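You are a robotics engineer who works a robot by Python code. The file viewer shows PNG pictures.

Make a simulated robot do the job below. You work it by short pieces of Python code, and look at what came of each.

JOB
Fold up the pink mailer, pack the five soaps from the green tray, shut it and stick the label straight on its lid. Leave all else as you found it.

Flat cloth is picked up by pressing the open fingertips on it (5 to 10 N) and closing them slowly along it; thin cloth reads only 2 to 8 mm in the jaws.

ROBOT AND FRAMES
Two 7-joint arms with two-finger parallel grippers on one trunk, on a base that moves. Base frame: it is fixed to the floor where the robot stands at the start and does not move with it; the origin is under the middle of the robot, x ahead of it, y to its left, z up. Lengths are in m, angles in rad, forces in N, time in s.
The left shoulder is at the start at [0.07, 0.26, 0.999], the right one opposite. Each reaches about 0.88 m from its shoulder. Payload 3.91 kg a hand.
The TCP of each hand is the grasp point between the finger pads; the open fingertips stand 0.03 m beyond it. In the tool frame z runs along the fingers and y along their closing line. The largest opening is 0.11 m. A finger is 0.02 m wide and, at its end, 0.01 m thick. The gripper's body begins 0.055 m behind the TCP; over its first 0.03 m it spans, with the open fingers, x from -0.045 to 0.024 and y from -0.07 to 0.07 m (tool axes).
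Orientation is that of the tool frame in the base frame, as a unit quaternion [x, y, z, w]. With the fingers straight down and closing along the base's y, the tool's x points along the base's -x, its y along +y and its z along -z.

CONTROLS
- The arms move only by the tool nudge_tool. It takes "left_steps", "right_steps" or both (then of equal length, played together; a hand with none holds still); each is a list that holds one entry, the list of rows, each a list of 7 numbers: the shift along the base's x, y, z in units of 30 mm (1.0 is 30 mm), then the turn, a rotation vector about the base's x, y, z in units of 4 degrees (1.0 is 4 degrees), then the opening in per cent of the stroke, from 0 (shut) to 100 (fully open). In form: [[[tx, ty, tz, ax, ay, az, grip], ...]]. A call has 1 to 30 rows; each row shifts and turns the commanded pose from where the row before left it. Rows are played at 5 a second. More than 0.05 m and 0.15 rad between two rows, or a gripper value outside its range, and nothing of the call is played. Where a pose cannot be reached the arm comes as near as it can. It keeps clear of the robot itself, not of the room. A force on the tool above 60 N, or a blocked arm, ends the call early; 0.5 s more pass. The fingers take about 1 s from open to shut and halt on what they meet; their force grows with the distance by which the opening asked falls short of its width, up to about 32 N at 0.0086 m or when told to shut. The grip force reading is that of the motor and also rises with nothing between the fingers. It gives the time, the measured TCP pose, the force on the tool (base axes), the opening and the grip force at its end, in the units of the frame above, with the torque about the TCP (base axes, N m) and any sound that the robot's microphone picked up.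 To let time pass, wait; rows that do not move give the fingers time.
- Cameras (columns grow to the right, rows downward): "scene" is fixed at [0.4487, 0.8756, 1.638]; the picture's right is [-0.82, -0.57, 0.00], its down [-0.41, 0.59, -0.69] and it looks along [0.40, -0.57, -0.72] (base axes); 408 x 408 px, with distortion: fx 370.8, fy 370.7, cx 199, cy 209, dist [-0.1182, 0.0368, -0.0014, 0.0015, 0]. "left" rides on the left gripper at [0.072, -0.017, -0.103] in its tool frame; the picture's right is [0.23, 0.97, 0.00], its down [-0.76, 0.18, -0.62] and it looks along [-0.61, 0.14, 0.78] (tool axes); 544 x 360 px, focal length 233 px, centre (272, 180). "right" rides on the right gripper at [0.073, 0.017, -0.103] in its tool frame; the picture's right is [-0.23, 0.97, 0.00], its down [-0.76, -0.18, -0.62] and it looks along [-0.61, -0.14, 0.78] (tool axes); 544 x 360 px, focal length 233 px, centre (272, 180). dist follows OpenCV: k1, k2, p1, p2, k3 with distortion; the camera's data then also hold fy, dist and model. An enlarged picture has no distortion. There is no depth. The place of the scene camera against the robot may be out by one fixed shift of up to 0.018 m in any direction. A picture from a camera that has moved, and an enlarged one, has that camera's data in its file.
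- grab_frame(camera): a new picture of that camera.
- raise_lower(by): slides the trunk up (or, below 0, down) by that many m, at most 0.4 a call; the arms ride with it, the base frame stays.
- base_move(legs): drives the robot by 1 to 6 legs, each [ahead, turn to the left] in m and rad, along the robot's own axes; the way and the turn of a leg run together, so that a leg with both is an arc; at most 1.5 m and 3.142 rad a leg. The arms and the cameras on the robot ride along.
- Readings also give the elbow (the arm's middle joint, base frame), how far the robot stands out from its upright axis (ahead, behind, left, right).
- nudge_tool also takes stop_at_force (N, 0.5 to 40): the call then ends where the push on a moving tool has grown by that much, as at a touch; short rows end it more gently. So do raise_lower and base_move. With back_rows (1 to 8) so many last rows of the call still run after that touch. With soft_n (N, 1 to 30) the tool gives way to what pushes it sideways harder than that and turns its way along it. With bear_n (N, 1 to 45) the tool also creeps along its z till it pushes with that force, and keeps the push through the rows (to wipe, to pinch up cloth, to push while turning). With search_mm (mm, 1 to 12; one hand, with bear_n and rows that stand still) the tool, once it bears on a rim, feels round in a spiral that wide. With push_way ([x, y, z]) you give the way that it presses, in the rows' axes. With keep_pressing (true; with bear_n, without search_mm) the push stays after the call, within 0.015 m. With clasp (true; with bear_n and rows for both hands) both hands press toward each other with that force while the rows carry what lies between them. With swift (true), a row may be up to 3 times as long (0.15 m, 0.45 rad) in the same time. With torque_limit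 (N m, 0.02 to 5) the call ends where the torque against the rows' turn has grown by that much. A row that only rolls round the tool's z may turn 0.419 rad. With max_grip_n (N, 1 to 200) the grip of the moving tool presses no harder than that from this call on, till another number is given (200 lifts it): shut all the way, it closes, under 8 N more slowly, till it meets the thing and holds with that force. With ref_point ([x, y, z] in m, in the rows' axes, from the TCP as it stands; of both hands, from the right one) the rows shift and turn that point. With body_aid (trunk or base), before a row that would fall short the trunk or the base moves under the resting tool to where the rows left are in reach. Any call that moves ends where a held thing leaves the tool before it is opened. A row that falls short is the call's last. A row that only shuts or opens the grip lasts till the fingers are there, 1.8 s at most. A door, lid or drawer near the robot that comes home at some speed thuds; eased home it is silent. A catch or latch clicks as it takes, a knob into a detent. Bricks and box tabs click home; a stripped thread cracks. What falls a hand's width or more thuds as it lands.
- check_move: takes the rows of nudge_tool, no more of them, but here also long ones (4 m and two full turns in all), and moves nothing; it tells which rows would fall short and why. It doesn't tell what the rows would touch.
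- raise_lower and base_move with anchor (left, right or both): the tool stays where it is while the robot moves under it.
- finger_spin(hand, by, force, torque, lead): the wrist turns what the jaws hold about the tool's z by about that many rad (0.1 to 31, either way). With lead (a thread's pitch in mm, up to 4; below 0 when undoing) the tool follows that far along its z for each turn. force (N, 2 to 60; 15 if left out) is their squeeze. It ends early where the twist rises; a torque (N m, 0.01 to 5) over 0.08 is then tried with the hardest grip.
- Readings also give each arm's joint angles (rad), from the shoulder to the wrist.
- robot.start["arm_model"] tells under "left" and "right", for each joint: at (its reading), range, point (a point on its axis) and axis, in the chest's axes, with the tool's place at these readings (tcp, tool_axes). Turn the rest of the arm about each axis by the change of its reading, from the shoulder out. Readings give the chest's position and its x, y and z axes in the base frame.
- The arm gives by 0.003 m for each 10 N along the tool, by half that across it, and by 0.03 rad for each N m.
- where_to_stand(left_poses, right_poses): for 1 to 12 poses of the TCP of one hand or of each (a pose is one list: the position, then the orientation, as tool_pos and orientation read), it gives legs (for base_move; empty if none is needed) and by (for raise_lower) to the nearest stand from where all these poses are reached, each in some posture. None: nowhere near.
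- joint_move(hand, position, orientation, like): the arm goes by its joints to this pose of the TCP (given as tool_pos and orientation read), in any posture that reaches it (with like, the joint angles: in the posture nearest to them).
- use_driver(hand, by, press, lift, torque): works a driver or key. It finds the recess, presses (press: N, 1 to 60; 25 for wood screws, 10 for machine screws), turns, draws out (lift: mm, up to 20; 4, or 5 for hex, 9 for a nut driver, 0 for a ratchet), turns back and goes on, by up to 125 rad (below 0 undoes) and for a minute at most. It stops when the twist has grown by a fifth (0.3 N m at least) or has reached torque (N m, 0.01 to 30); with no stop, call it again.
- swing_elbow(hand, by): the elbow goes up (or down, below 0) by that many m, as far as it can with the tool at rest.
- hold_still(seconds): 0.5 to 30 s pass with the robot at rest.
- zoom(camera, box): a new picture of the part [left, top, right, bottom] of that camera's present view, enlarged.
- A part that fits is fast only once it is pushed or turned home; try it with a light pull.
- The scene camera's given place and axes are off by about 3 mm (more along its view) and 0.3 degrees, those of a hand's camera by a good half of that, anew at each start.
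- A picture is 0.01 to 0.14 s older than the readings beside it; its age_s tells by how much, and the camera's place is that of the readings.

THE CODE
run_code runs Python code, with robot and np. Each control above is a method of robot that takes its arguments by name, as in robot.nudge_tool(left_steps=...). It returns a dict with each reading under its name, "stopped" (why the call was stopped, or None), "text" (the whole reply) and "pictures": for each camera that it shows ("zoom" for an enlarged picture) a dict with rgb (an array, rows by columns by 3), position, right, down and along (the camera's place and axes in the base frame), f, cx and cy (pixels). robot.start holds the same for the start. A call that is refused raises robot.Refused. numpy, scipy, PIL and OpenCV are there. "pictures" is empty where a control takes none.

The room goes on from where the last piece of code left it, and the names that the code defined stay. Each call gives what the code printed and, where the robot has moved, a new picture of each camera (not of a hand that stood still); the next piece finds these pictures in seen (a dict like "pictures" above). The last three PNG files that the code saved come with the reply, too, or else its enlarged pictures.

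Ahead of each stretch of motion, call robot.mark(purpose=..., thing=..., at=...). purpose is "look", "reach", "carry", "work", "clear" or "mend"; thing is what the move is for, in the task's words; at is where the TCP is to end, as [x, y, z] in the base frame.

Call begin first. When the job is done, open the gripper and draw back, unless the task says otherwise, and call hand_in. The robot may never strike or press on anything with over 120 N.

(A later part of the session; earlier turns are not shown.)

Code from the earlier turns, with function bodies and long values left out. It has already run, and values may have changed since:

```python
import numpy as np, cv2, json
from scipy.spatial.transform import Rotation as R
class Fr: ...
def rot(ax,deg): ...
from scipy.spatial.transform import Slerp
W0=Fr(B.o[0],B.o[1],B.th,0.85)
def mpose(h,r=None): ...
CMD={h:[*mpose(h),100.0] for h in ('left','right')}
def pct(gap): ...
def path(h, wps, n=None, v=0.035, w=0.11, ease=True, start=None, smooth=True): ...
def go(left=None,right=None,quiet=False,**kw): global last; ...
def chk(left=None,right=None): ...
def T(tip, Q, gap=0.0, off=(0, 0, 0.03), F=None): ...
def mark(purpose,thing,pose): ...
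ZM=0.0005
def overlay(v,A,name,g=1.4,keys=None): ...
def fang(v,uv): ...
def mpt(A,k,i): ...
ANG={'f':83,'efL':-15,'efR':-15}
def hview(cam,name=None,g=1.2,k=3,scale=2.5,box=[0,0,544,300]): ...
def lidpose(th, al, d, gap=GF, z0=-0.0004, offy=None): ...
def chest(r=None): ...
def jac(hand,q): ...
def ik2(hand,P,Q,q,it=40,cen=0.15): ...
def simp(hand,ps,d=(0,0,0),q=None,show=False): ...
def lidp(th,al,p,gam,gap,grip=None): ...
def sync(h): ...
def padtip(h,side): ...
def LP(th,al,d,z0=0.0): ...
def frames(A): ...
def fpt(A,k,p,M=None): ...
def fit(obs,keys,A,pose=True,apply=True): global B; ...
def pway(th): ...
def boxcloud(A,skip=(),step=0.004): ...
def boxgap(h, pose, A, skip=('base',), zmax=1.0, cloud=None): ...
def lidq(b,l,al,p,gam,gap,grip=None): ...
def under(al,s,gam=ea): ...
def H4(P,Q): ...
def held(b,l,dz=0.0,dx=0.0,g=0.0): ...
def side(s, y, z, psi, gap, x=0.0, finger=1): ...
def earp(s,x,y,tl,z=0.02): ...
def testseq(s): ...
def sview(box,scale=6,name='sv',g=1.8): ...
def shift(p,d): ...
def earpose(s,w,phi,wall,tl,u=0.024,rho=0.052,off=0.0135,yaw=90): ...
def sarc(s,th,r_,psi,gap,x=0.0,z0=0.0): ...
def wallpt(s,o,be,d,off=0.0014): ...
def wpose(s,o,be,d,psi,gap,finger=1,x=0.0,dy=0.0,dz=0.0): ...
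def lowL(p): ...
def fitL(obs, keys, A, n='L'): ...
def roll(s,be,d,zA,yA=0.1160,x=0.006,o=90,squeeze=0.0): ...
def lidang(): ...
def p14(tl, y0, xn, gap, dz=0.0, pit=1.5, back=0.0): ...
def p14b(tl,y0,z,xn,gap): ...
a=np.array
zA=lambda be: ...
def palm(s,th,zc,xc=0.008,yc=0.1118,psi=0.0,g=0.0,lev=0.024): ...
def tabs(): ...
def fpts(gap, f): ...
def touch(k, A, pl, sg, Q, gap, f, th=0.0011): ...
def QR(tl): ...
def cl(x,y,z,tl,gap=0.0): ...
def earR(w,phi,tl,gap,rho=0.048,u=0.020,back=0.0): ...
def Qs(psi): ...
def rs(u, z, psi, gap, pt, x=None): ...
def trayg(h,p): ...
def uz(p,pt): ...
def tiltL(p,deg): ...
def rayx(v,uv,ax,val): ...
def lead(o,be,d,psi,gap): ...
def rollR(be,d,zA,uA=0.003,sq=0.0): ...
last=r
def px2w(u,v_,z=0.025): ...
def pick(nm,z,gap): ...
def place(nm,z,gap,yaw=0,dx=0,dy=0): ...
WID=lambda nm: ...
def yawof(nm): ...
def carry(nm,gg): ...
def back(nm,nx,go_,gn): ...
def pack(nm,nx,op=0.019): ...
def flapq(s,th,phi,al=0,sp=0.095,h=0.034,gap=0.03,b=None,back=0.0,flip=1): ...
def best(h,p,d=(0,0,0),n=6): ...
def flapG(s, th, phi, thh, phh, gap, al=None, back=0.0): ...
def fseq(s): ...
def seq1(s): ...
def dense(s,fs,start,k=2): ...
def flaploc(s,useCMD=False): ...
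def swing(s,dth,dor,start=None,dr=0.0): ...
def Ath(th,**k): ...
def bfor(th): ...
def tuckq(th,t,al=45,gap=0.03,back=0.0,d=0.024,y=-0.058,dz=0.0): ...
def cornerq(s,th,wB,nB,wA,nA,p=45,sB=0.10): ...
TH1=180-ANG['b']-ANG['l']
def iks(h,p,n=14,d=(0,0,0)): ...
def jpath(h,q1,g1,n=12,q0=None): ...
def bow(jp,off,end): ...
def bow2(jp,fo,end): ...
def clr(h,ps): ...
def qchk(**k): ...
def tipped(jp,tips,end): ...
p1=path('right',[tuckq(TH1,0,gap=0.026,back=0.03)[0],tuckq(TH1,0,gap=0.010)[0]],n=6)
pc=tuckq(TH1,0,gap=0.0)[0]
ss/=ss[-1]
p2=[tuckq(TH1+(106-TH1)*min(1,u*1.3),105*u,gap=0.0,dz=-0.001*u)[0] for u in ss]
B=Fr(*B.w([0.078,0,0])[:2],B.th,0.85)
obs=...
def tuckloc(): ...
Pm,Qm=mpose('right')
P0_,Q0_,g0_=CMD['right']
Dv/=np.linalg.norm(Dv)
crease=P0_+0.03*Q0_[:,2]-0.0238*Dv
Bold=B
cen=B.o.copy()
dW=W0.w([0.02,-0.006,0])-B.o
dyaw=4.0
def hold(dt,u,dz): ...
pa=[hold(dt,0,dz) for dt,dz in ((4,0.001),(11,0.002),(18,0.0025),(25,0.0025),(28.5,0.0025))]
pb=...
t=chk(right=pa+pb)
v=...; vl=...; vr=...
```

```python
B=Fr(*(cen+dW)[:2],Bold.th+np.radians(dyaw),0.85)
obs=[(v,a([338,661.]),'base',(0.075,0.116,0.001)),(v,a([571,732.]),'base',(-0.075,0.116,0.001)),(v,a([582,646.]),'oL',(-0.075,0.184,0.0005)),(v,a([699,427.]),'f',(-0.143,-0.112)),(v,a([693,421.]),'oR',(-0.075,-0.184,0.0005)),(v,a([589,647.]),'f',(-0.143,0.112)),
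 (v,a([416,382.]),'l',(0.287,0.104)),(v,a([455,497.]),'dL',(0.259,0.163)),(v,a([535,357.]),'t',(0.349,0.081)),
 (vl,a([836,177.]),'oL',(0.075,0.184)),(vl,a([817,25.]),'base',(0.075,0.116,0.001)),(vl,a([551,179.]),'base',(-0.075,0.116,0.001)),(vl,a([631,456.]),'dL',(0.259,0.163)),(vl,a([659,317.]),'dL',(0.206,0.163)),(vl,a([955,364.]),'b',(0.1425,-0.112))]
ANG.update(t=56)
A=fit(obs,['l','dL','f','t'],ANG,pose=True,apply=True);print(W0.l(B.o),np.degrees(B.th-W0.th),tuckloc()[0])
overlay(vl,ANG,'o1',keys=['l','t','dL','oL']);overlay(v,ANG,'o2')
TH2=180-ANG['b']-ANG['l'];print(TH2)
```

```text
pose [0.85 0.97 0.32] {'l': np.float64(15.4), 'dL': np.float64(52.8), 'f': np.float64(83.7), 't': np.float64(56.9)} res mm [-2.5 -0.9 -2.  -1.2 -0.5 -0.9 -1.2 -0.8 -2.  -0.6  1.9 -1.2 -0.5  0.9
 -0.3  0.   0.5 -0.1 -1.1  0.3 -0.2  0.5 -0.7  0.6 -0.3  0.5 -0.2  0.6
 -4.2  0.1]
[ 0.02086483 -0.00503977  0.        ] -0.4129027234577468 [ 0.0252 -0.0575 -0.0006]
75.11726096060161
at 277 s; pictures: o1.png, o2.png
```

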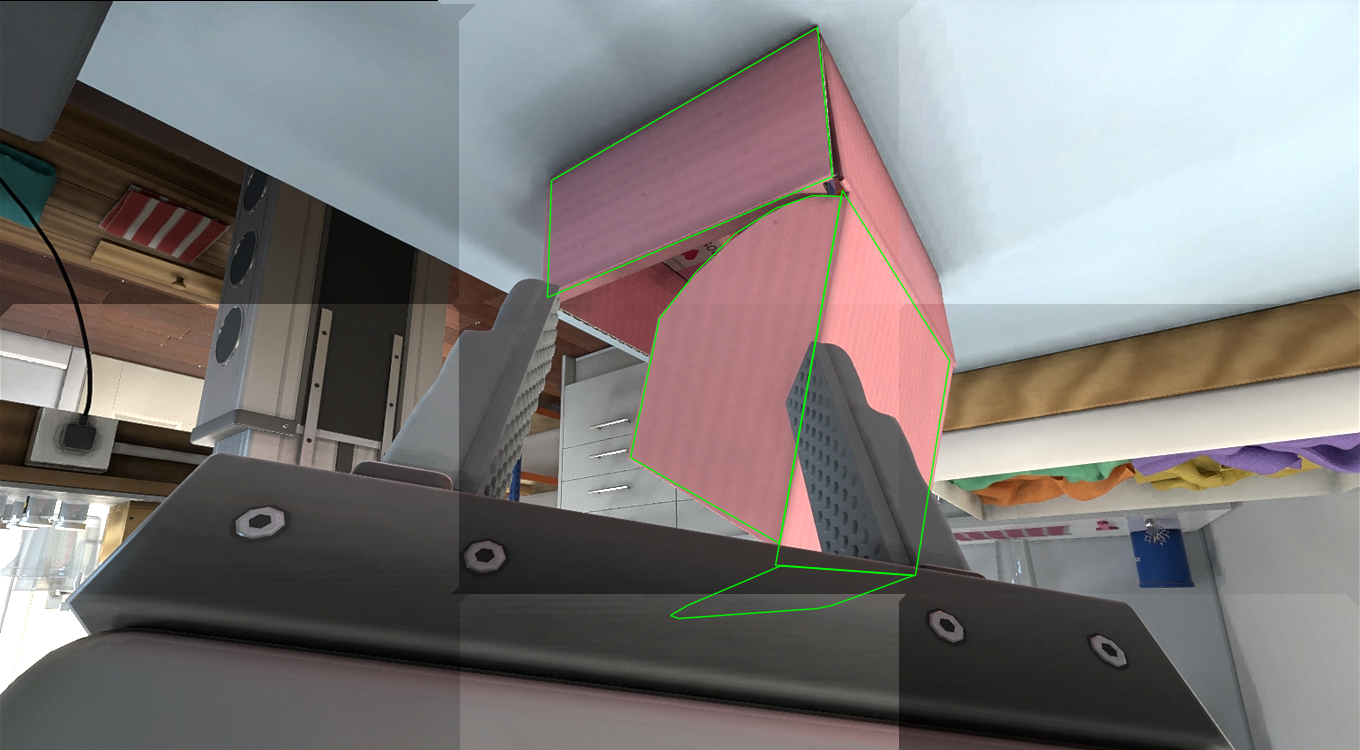

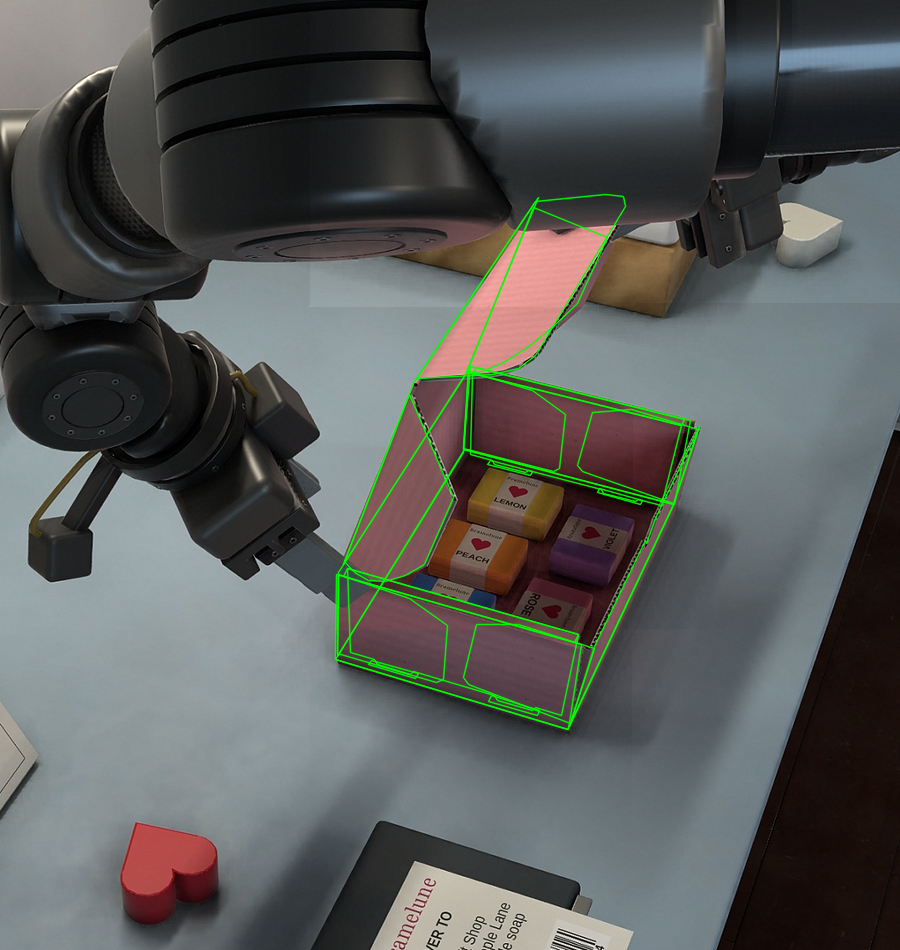

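```python
def bfor(th): return float(np.interp(th,[40,75,93,114],[89,88,88,86.4]))
pl=path('left',[cornerq(1,75,0.02,-0.011,0.066,0.036,46),cornerq(1,75,-0.012,-0.004,0.037,0.040,46)],v=0.02)
P,Q,g=CMD['right'];ro=(P,Q,pct(0.028))
rback=(P-0.07*Q[:,2],Q,pct(0.034))
rpre=cornerq(-1,75,0.030,-0.012,0.076,0.035,46)
rmid=T([0.005,-0.175,0.205],Slerp([0,1],R.from_matrix([B.R.T@Q,B.R.T@rpre[1]]))(0.55).as_matrix(),0.05)
pr=path('right',[rback,rmid,rpre],v=0.03,w=0.12,start=ro)
cloud=boxcloud(Ath(75,t=57))
print(len(pl),len(pr),clr('left',pl[:-1]),[boxgap('right',p,ANG,cloud=cloud)[0] for p in pr])
CS=[(75,-0.012,-0.003,0.037,0.040,46),(75,-0.020,-0.0015,0.020,0.040,46),(75,-0.024,-0.0012,0.006,0.041,45),(74,-0.026,-0.0012,-0.005,0.040,45),(62,-0.026,-0.0012,-0.005,0.040,45),(50,-0.026,-0.0012,-0.005,0.040,45),(38,-0.026,-0.0012,-0.005,0.040,45)]
t=chk(left=[pl[-1]]*(len(pr))+[cornerq(1,*c) for c in CS],right=pr+[cornerq(-1,*c) for c in CS])
if t.startswith('every') and clr('right',pr[3:])>8:
    mark('reach','lid of the pink mailer',pl[-1]);r=go(left=pl)
    mark('clear','tuck flap of the pink mailer',ro);r=go(right=[ro],quiet=True)
    mark('reach','right dust flap of the pink mailer',pr[-1]);r=go(right=pr)
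    A=Ath(75,t=57)
    vl=hview('left','-');vr=hview('right','-');overlay(vl,A,'o1',keys=['l','t','dL','oL']);overlay(vr,A,'o2',keys=['l','t','dR','oR'])
```

```text
5 14 5 [13, 15, 30, 36, 42, 47, 48, 50, 50, 44, 38, 35, 32, 30]
every row is in reach
L tcp [0.0486 0.1334 0.1789] err mm [-1.3 -1.8 -1. ] rot err [-0.1  0.5 -0. ] F [-0.4  0.8  1. ] T [0. 0. 0.] gap 0.0654 0.0 q [ 1.56  0.43 -2.18  1.47 -0.66  0.58  0.26]
   None ['t: 278.1', "left joints allow a turn about the tool's z of: [3.491, -3.142]", 'stops so far: 1, the hardest at 62 N']
R tcp [ 0.0562 -0.176   0.1811] err mm [ 1.1  1.  -0.2] rot err [-0.4 -0.2  0.2] F [-0.2 -0.8  0.2] T [-0.02 -0.05 -0.04] gap 0.0661 0.0 q [ 1.26  0.56 -1.52  1.37 -1.24  0.34 -0.05]
   None ['t: 282.3', "right joints allow a turn about the tool's z of: [3.142, -3.316]", 'stops so far: 1, the hardest at 62 N']
at 282 s; pictures: scene, right, left, o1.png, o2.png
```

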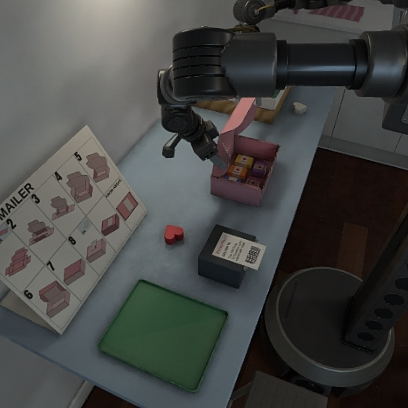

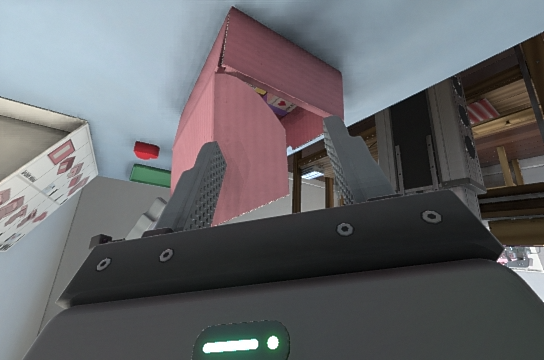

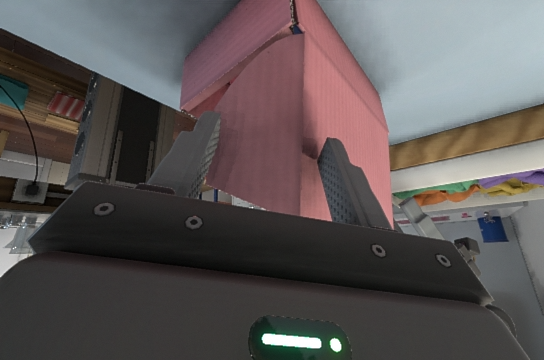

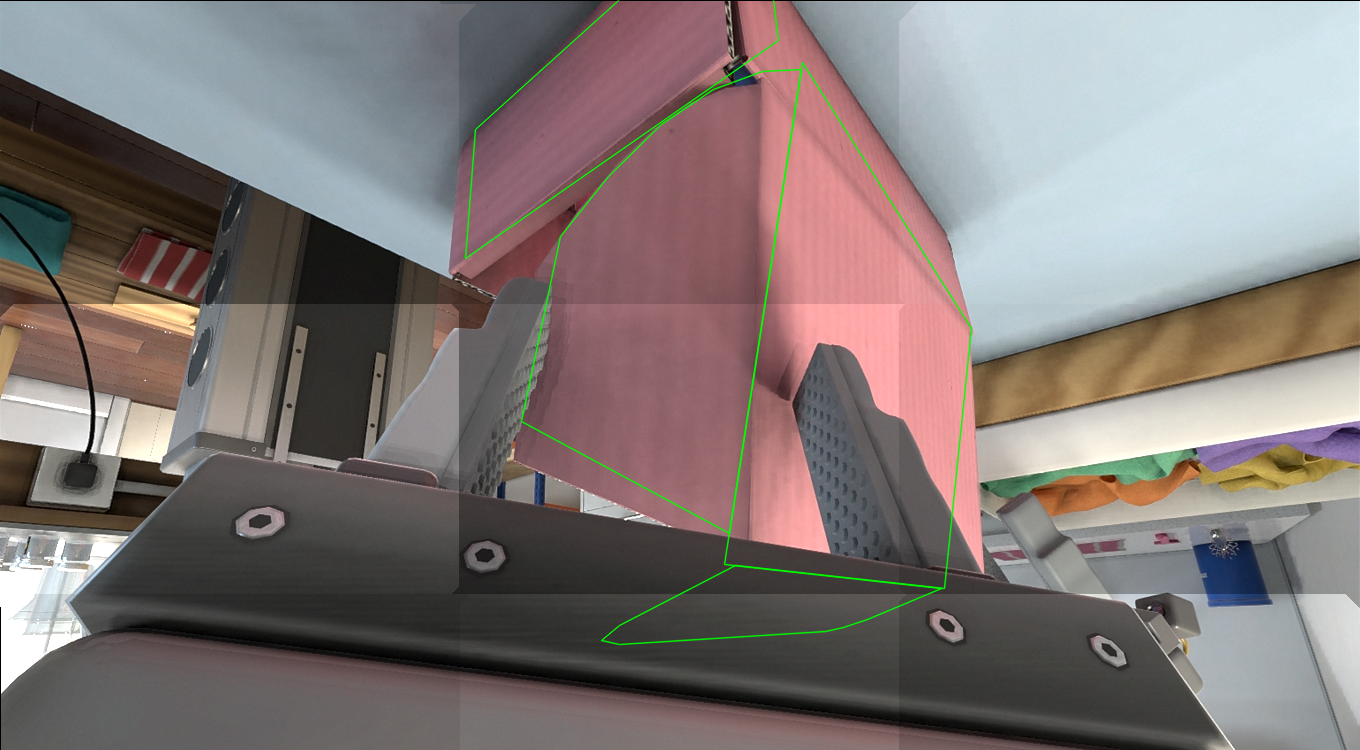

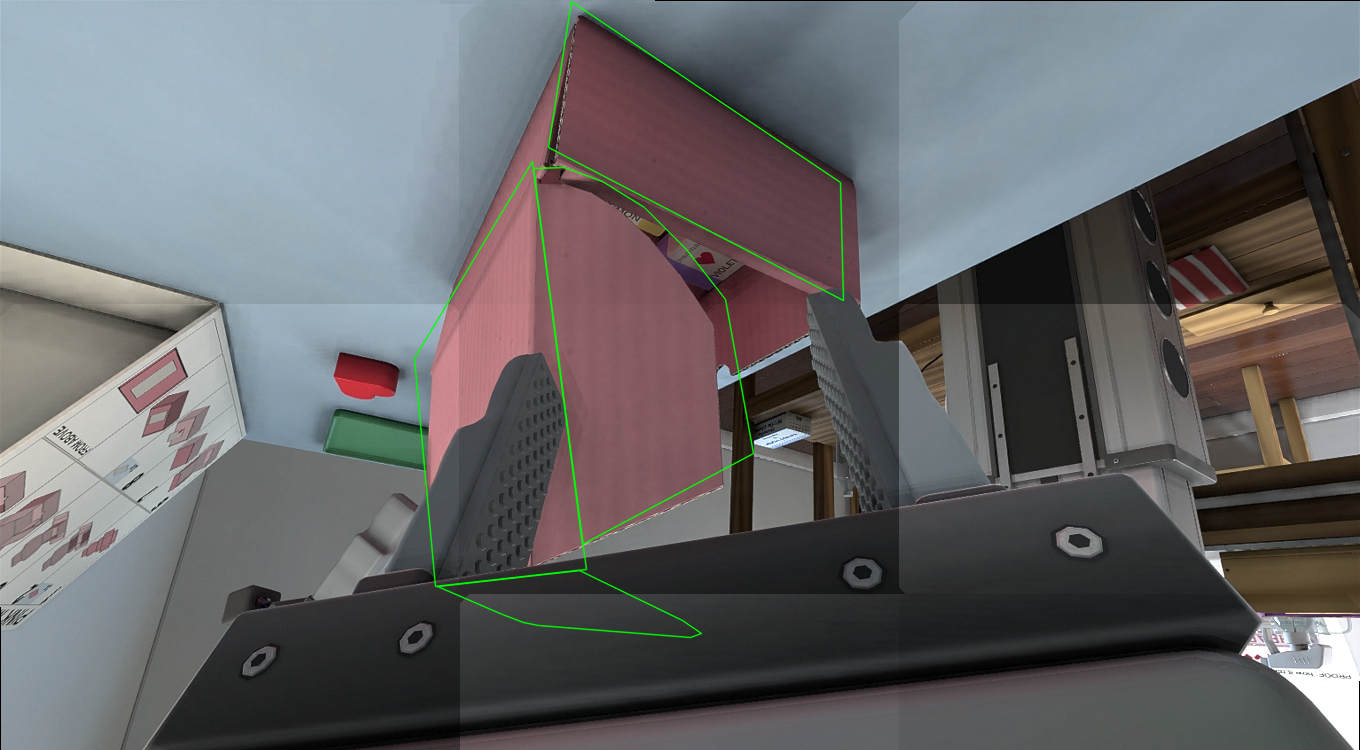

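```python
import inspect
print(ANG)
print(B.o,B.th, W0.l(B.o), np.degrees(B.th-W0.th))
```

```text
{'f': np.float64(83.65538224475289), 'efL': 90, 'efR': 90, 'b': 89.5, 'l': np.float64(15.382739039398388), 'dR': np.float64(50.68116241420726), 'ebL': 90, 'ebR': 90, 'oL': 90, 'sL': 88, 'iL': 92, 'be': np.float64(66.63862975251953), 'oR': 90, 'sR': 90, 'iR': 90, 'dL': np.float64(52.83869065238405), 't': np.float64(56.87527440543811)}
[0.84475294 0.05588483 0.85      ] 0.19647341169294896 [ 0.02086483 -0.00503977  0.        ] -0.4129027234577468
at 282 s; pictures: none, as the robot has not moved
```

```python
obs=[(vr,(581,17),'base',(0.075,-0.116)),(vr,(555,163),'oR',(0.075,-0.184)),(vr,(855,183),'base',(-0.075,-0.116)),(vr,(722,486),'dR',(0.259,-0.163)),(vr,(713,324),'dR',(0.206,-0.163)),
(vl,(735,55),'oL',(0.075,0.184)),(vl,(451,274),'oL',(-0.075,0.184)),(vl,(460,148),'base',(-0.075,0.116)),(vl,(514,459),'dL',(0.259,0.163))]
Bold=Fr(B.o[0],B.o[1],B.th,B.o[2])
r=fit(obs,['l','dR','dL'],ANG,True,True)
print(r)
print(W0.l(B.o), np.degrees(B.th-W0.th), ANG)
overlay(vl,ANG,'ol'); overlay(vr,ANG,'or')
vs=sview([140,60,320,250],5); overlay(vs,ANG,'os')
```

```text
pose [-9.29  0.94  2.07] {'l': np.float64(6.0), 'dR': np.float64(51.7), 'dL': np.float64(49.6)} res mm [-0.4  0.2  0.6  0.  -2.3  1.2 -0.5 -1.5  0.3  0.6 -0.7  2.3  1.3 -0.1
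  0.1 -0.1  0.4 -0.5]
{'f': np.float64(83.65538224475289), 'efL': 90, 'efR': 90, 'b': 89.5, 'l': np.float64(6.026611749398198), 'dR': np.float64(51.673055803254954), 'ebL': 90, 'ebR': 90, 'oL': 90, 'sL': 88, 'iL': 92, 'be': np.float64(66.63862975251953), 'oR': 90, 'sR': 90, 'iR': 90, 'dL': np.float64(49.5780978162675), 't': np.float64(56.87527440543811)}
[ 0.01158223 -0.00402908  0.        ] 1.6524304431201218 {'f': np.float64(83.65538224475289), 'efL': 90, 'efR': 90, 'b': 89.5, 'l': np.float64(6.026611749398198), 'dR': np.float64(51.673055803254954), 'ebL': 90, 'ebR': 90, 'oL': 90, 'sL': 88, 'iL': 92, 'be': np.float64(66.63862975251953), 'oR': 90, 'sR': 90, 'iR': 90, 'dL': np.float64(49.5780978162675), 't': np.float64(56.87527440543811)}
at 282 s; pictures: or.png, sv.png, os.png
```

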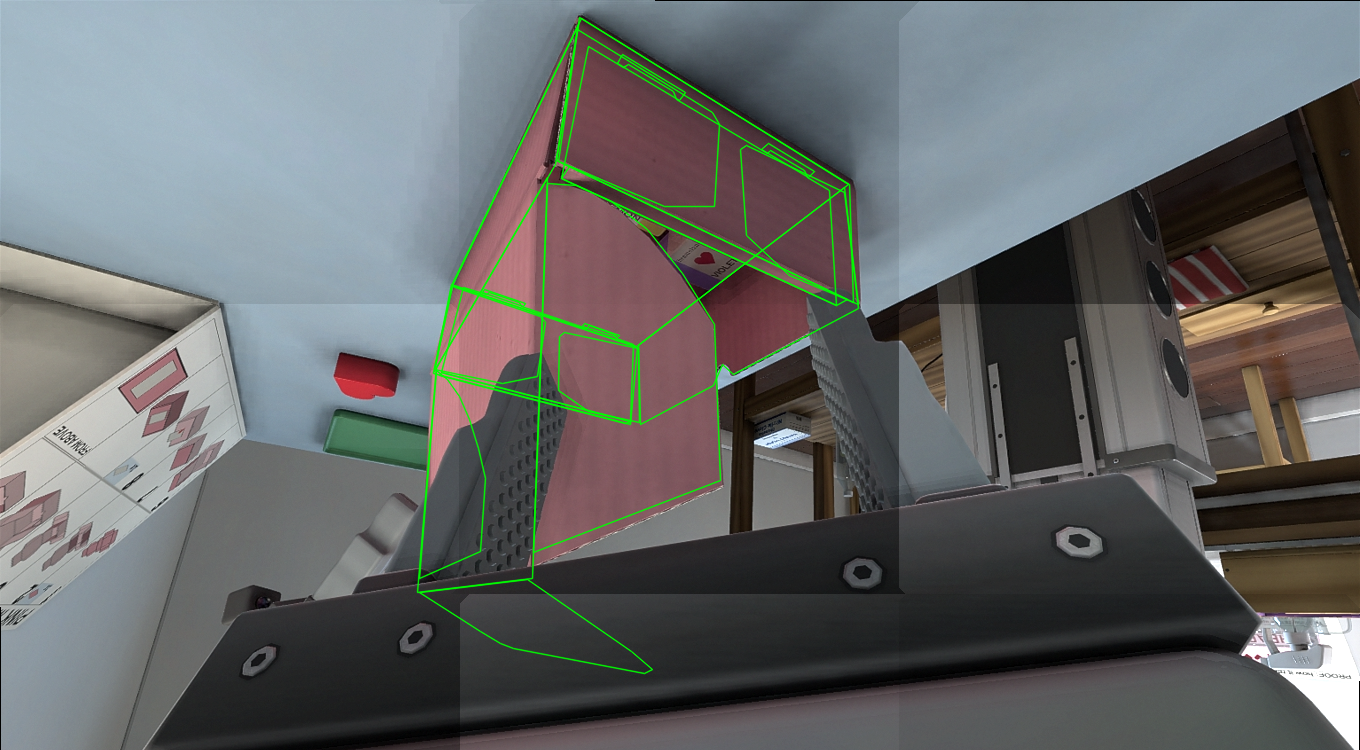

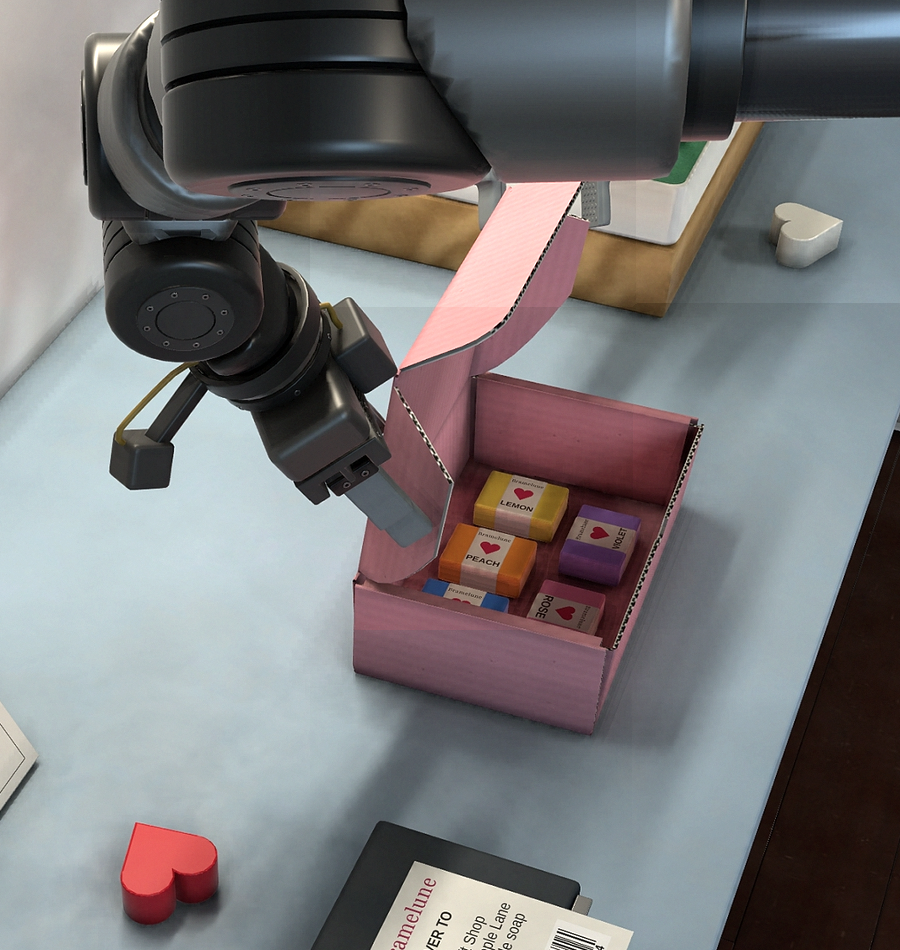

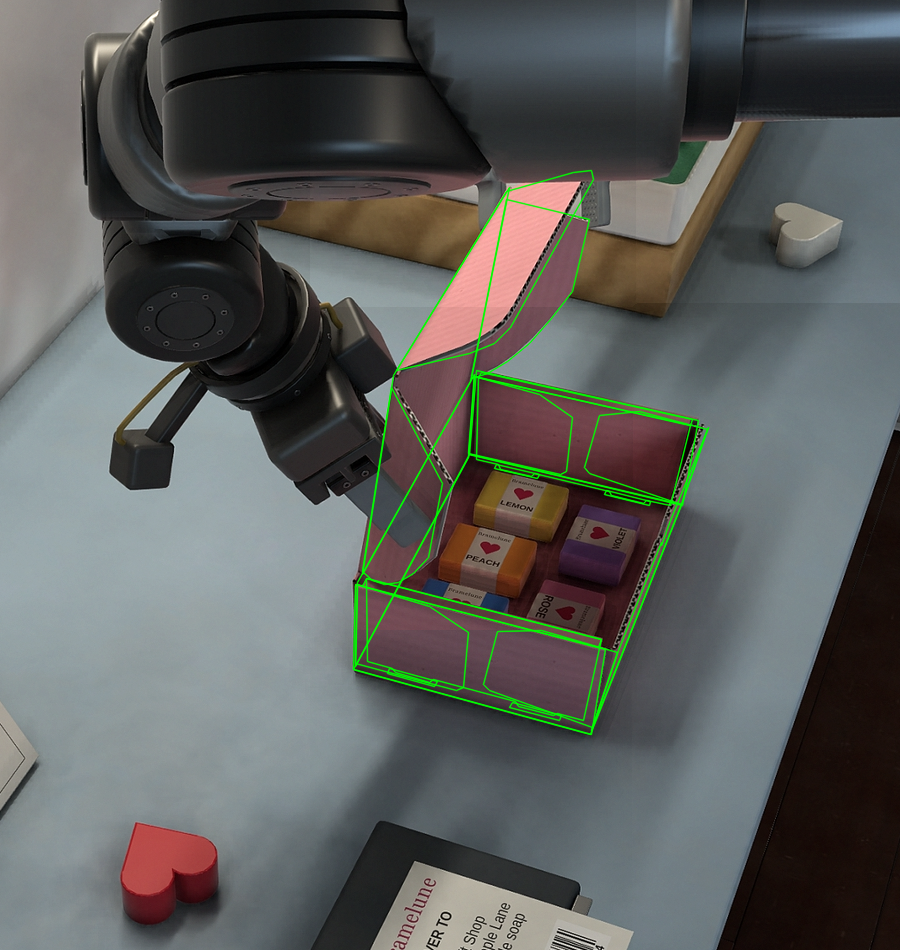

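```python
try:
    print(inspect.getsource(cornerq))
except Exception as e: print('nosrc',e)
import dis
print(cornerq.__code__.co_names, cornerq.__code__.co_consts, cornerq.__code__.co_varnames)
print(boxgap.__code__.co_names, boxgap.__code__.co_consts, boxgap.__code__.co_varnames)
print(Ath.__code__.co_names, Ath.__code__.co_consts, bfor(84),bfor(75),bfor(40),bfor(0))
print({k:last[k] for k in last if k not in('pictures','text')})
for h,s in(('left',1),('right',-1)):
    print(h,CMD[h][0],CMD[h][2])
    print(B.l(padtip(h,1)),B.l(padtip(h,-1)))
    print(boxgap(h,(CMD[h][0],CMD[h][1],CMD[h][2]),ANG))
print(cornerq(1,84,-0.012,-0.003,0.037,0.040,46))
```

```text
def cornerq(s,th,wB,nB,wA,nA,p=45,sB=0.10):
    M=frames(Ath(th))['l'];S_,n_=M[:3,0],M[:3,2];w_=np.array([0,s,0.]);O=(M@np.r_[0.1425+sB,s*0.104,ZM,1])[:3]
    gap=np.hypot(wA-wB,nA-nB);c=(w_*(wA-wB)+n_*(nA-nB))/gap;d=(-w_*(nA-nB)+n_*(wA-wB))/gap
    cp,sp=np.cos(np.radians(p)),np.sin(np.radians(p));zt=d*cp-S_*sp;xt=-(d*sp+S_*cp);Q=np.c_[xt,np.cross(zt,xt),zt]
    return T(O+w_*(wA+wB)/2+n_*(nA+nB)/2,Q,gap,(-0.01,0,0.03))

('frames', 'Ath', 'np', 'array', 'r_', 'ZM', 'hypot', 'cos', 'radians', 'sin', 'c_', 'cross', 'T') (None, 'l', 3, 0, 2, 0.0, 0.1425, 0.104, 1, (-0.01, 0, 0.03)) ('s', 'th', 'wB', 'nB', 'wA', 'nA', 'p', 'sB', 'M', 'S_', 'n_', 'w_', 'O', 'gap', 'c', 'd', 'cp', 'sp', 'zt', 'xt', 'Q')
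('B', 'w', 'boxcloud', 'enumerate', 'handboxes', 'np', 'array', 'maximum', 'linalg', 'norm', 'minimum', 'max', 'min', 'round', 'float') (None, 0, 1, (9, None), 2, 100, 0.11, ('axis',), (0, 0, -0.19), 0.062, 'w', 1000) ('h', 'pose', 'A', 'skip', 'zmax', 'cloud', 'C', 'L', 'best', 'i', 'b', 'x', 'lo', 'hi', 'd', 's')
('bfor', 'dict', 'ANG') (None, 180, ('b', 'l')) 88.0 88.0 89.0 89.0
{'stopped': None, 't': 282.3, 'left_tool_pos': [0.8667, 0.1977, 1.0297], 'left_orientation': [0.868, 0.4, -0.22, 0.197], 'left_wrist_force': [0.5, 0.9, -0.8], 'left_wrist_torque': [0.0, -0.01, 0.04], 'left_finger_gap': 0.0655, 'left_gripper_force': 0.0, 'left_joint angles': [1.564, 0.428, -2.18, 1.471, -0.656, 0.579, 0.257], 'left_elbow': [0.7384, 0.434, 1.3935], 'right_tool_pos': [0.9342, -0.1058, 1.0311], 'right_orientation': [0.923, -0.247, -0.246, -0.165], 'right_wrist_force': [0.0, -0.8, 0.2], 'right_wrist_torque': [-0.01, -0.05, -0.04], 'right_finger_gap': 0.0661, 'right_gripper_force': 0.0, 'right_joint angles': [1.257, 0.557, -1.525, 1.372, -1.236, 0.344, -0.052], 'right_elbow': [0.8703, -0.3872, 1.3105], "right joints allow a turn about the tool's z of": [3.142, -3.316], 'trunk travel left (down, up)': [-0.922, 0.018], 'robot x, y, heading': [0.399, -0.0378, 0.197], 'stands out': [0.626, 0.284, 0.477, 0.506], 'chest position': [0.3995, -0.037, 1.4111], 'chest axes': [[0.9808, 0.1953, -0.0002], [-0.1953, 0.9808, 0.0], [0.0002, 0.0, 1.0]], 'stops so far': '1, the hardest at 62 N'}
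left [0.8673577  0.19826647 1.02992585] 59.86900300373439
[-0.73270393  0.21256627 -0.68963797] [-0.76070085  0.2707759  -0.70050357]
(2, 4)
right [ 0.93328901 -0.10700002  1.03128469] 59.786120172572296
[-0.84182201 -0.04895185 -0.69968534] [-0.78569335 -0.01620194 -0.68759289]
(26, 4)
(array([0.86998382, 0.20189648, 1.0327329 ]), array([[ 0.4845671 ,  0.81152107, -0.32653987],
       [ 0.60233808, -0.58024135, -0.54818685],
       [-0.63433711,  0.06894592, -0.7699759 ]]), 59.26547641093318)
at 282 s; pictures: none, as the robot has not moved
```

```python
for h in('left','right'): print(h,padtip(h,1).round(4),padtip(h,-1).round(4))
```

```text
left [0.0735 0.093  0.1604] [0.0328 0.1432 0.1495]
right [ 0.0276 -0.1866  0.1503] [ 0.0746 -0.1418  0.1624]
at 282 s; pictures: none, as the robot has not moved
```

```python
CS2=[(83.5,-0.012,-0.003,0.037,0.040,46),(83,-0.020,-0.0018,0.020,0.040,46),(82,-0.024,-0.0014,0.006,0.041,45),(80,-0.026,-0.0012,-0.005,0.040,45)]
pl0=path('left',[cornerq(1,*CS2[0])],n=5); pr0=path('right',[cornerq(-1,83.5,0.012,-0.008,0.058,0.038,46),cornerq(-1,*CS2[0])],n=5,ease=False)
pl1=path('left',[cornerq(1,*c) for c in CS2[1:]],n=9,start=pl0[-1]); pr1=path('right',[cornerq(-1,*c) for c in CS2[1:]],n=9,start=pr0[-1])
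print([boxgap('left',p,ANG) for p in pl0]);print([boxgap('right',p,ANG) for p in pr0])
chk(left=pl0+pl1,right=pr0+pr1)
print(simp('left',pl0+pl1),simp('right',pr0+pr1))
for c,dd in zip(CS2,(52,68,84,98)):
    A=Ath(c[0],dL=dd,dR=dd)
    print(c,boxgap('left',cornerq(1,*c),A),boxgap('right',cornerq(-1,*c),A),boxgap('left',cornerq(1,*c),A,zmax=0),boxgap('right',cornerq(-1,*c),A,zmax=0),cornerq(1,*c)[2]*1.1)
```

```text
[(2, 4), (2, 4), (3, 4), (2, 4), (3, 4)]
[(26, 4), (22, 4), (16, 4), (8, 4), (3, 4)]
every row is in reach
(np.float64(0.0), np.float64(0.401), array([ 1.21460308,  0.61904952, -1.58387404,  1.59032562, -0.90611173,
        0.27811153,  0.4384388 ])) (np.float64(0.0), np.float64(0.322), array([ 1.24804067,  0.55115668, -1.61912777,  1.50729817, -0.92788961,
        0.34043714,  0.37815582]))
(83.5, -0.012, -0.003, 0.037, 0.04, 46) (3, 0) (3, 4) (42, 2) (42, 6) 65.19202405202651
(83, -0.02, -0.0018, 0.02, 0.04, 46) (2, 0) (2, 4) (36, 2) (36, 6) 57.85533683248245
(82, -0.024, -0.0014, 0.006, 0.041, 45) (1, 0) (1, 4) (32, 2) (32, 6) 51.93996534461686
(80, -0.026, -0.0012, -0.005, 0.04, 45) (1, 4) (1, 0) (28, 2) (28, 6) 46.24326978058537
at 282 s; pictures: scene
```

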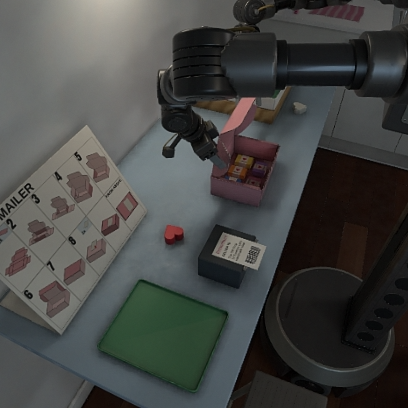

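```python
mark('work','mailer lid: fold both dust flaps in',pl1[-1])
r=go(left=pl0+pl1,right=pr0+pr1)
A=Ath(80,dL=98,dR=98)
vl=hview('left','-');vr=hview('right','-');vs=sview([140,60,320,250],5,'-')
overlay(vl,A,'ol',keys=['l','dL','oL','iL','t','f','base','b']);overlay(vr,A,'or',keys=['l','dR','oR','iR','t','f','base','b']);overlay(vs,A,'os',keys=['l','dL','dR','oL','oR','t','f'])
```

```text
L tcp [0.0503 0.1123 0.179 ] err mm [-0.3 -1.4 -0.7] rot err [-0.1  0.6 -0.2] F [0.5 2.5 0.1] T [ 0.06 -0.01 -0.02] gap 0.0461 0.6 q [ 1.43  0.59 -1.98  1.62 -0.58  0.38  0.59]
R tcp [ 0.052  -0.1139  0.1808] err mm [ 1.4 -0.2  1.1] rot err [-0.6 -0.1 -0.3] F [ 0.9 -3.2  1.5] T [-0.06  0.01  0.03] gap 0.0461 0.6 q [ 1.2   0.55 -1.51  1.5  -1.02  0.3   0.35]
   None ['t: 285.9', "left joints allow a turn about the tool's z of: [3.84, -2.618]", "right joints allow a turn about the tool's z of: [2.793, -3.84]", 'stops so far: 1, the hardest at 62 N']
at 286 s; pictures: scene, right, left, ol.png, or.png, os.png
```

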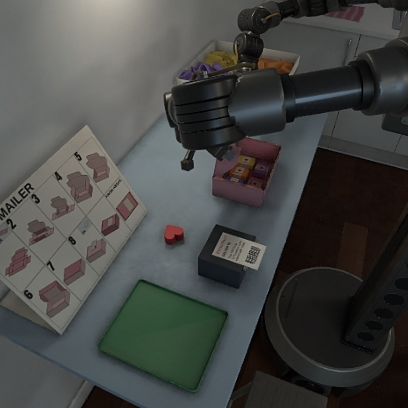

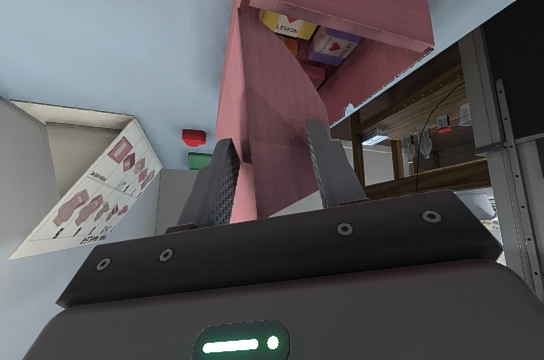

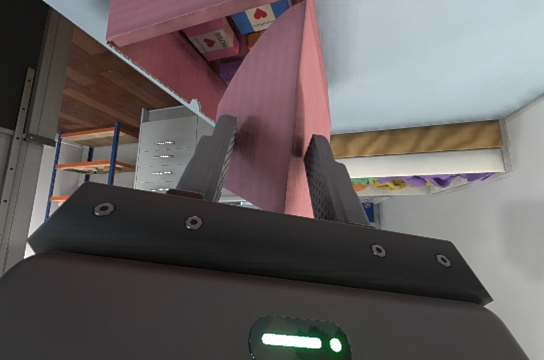

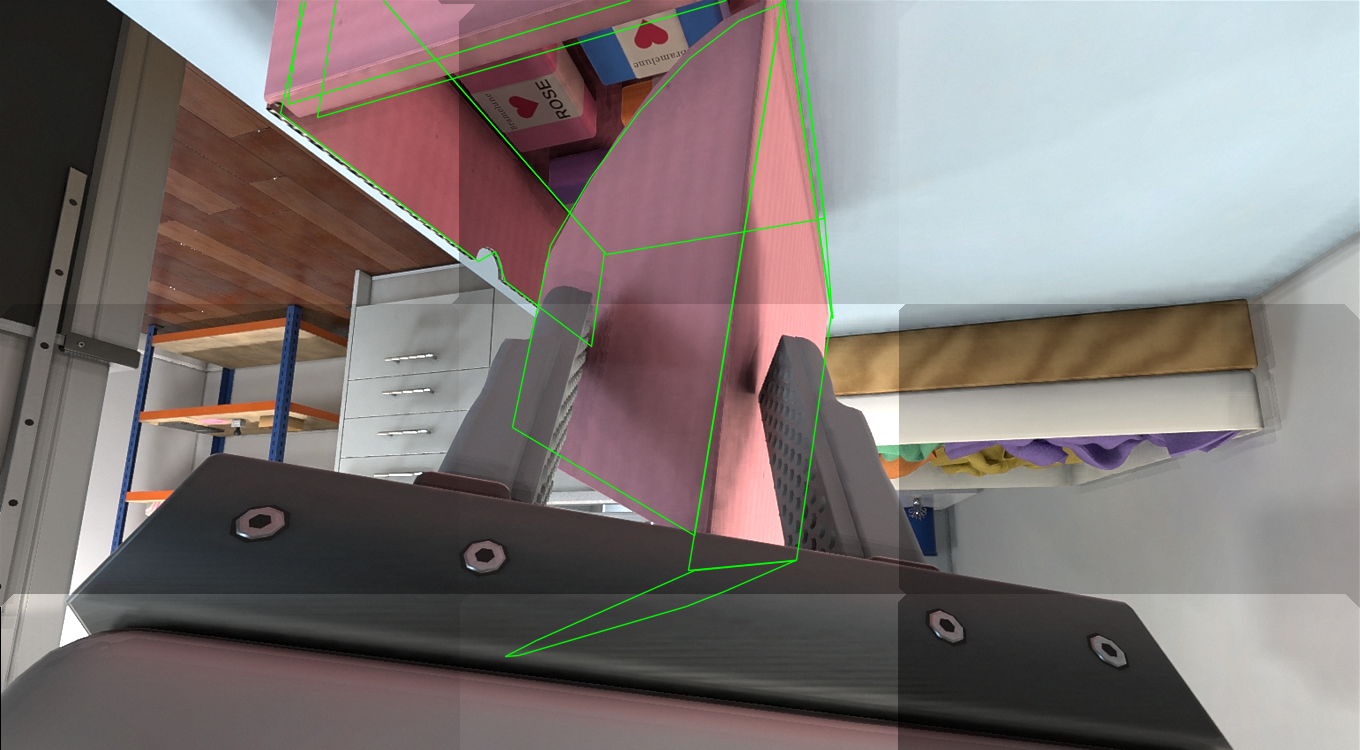

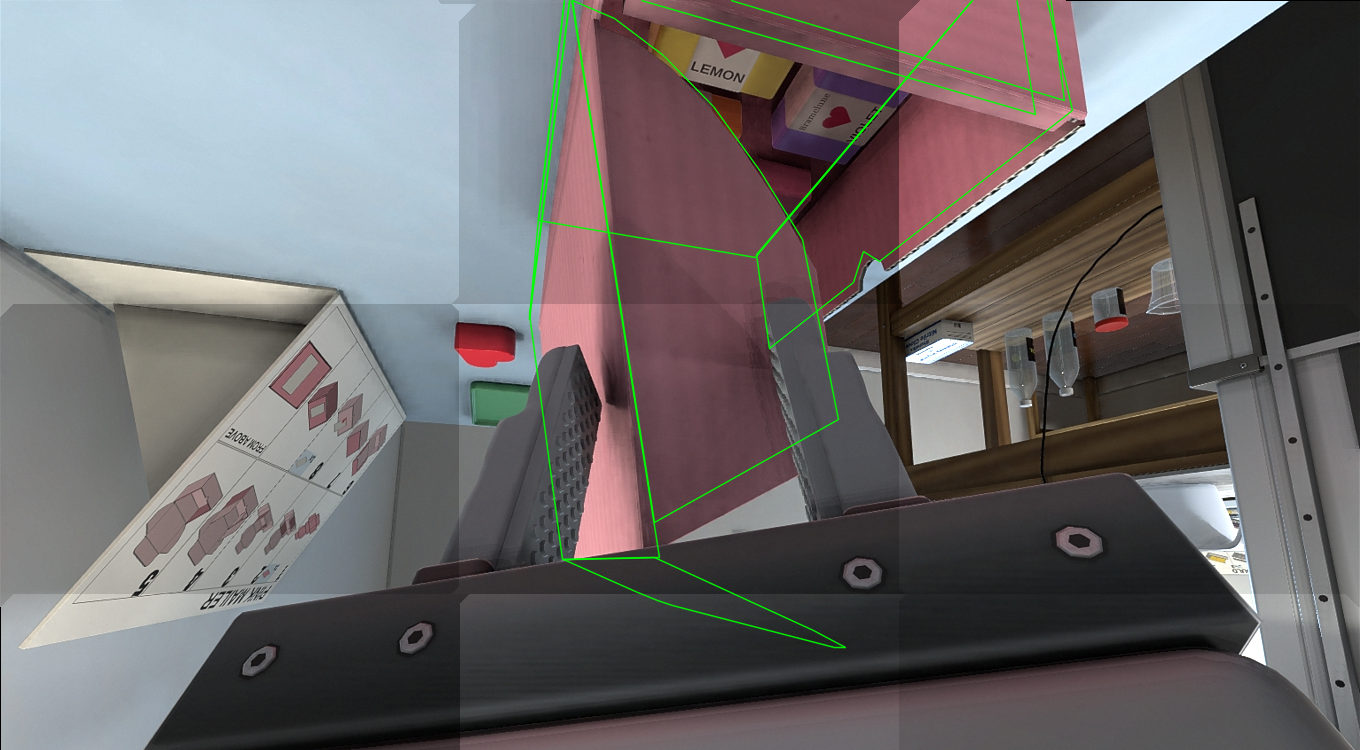

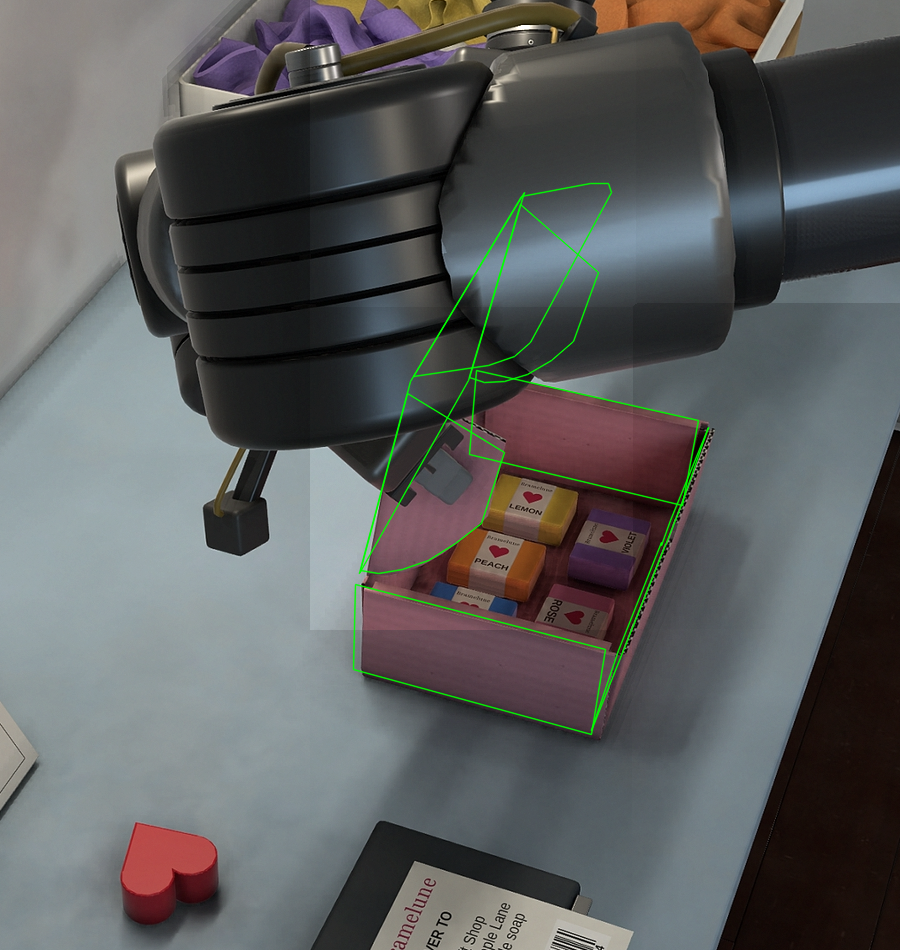

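```python
ANG.update(Ath(81,dL=98,dR=98))
obs=[(vs,(363,672),'base',(0.075,0.116)),(vs,(601,738),'base',(-0.075,0.116)),(vl,(266,101),'oL',(-0.075,0.184)),(vr,(1086,118),'oR',(-0.075,-0.184)),
(vl,(552,247),'dL',(0.206,0.163)),(vr,(802,240),'dR',(0.206,-0.163)),(vs,(505,441),'dL',(0.259,0.163))]
r=fit(obs,['l','dR','dL'],ANG,True,True)
print(W0.l(B.o), np.degrees(B.th-W0.th), 180-ANG['b']-ANG['l'])
overlay(vl,ANG,'ol',keys=['l','dL','oL','iL','t','f','base','b']);overlay(vr,ANG,'or',keys=['l','dR','oR','iR','t','f','base','b']);overlay(vs,ANG,'os',keys=['l','dL','dR','oL','oR','t','f'])
for h in('left','right'): print(h,padtip(h,1).round(4),padtip(h,-1).round(4))
```

```text
pose [-6.49  1.21 -0.36] {'l': np.float64(9.3), 'dR': np.float64(97.0), 'dL': np.float64(100.6)} res mm [-1.5 -0.2 -1.   0.1  1.9  1.9 -4.2 -1.8 -1.8  4.3  3.3  4.1  0.7  1.4]
[ 0.00506131 -0.00300438  0.        ] 1.2974283913574212 82.71920237294762
left [0.0704 0.0821 0.1599] [0.0298 0.1029 0.1532]
right [ 0.0332 -0.1067  0.1546] [ 0.0736 -0.0856  0.1615]
at 286 s; pictures: ol.png, or.png, os.png
```

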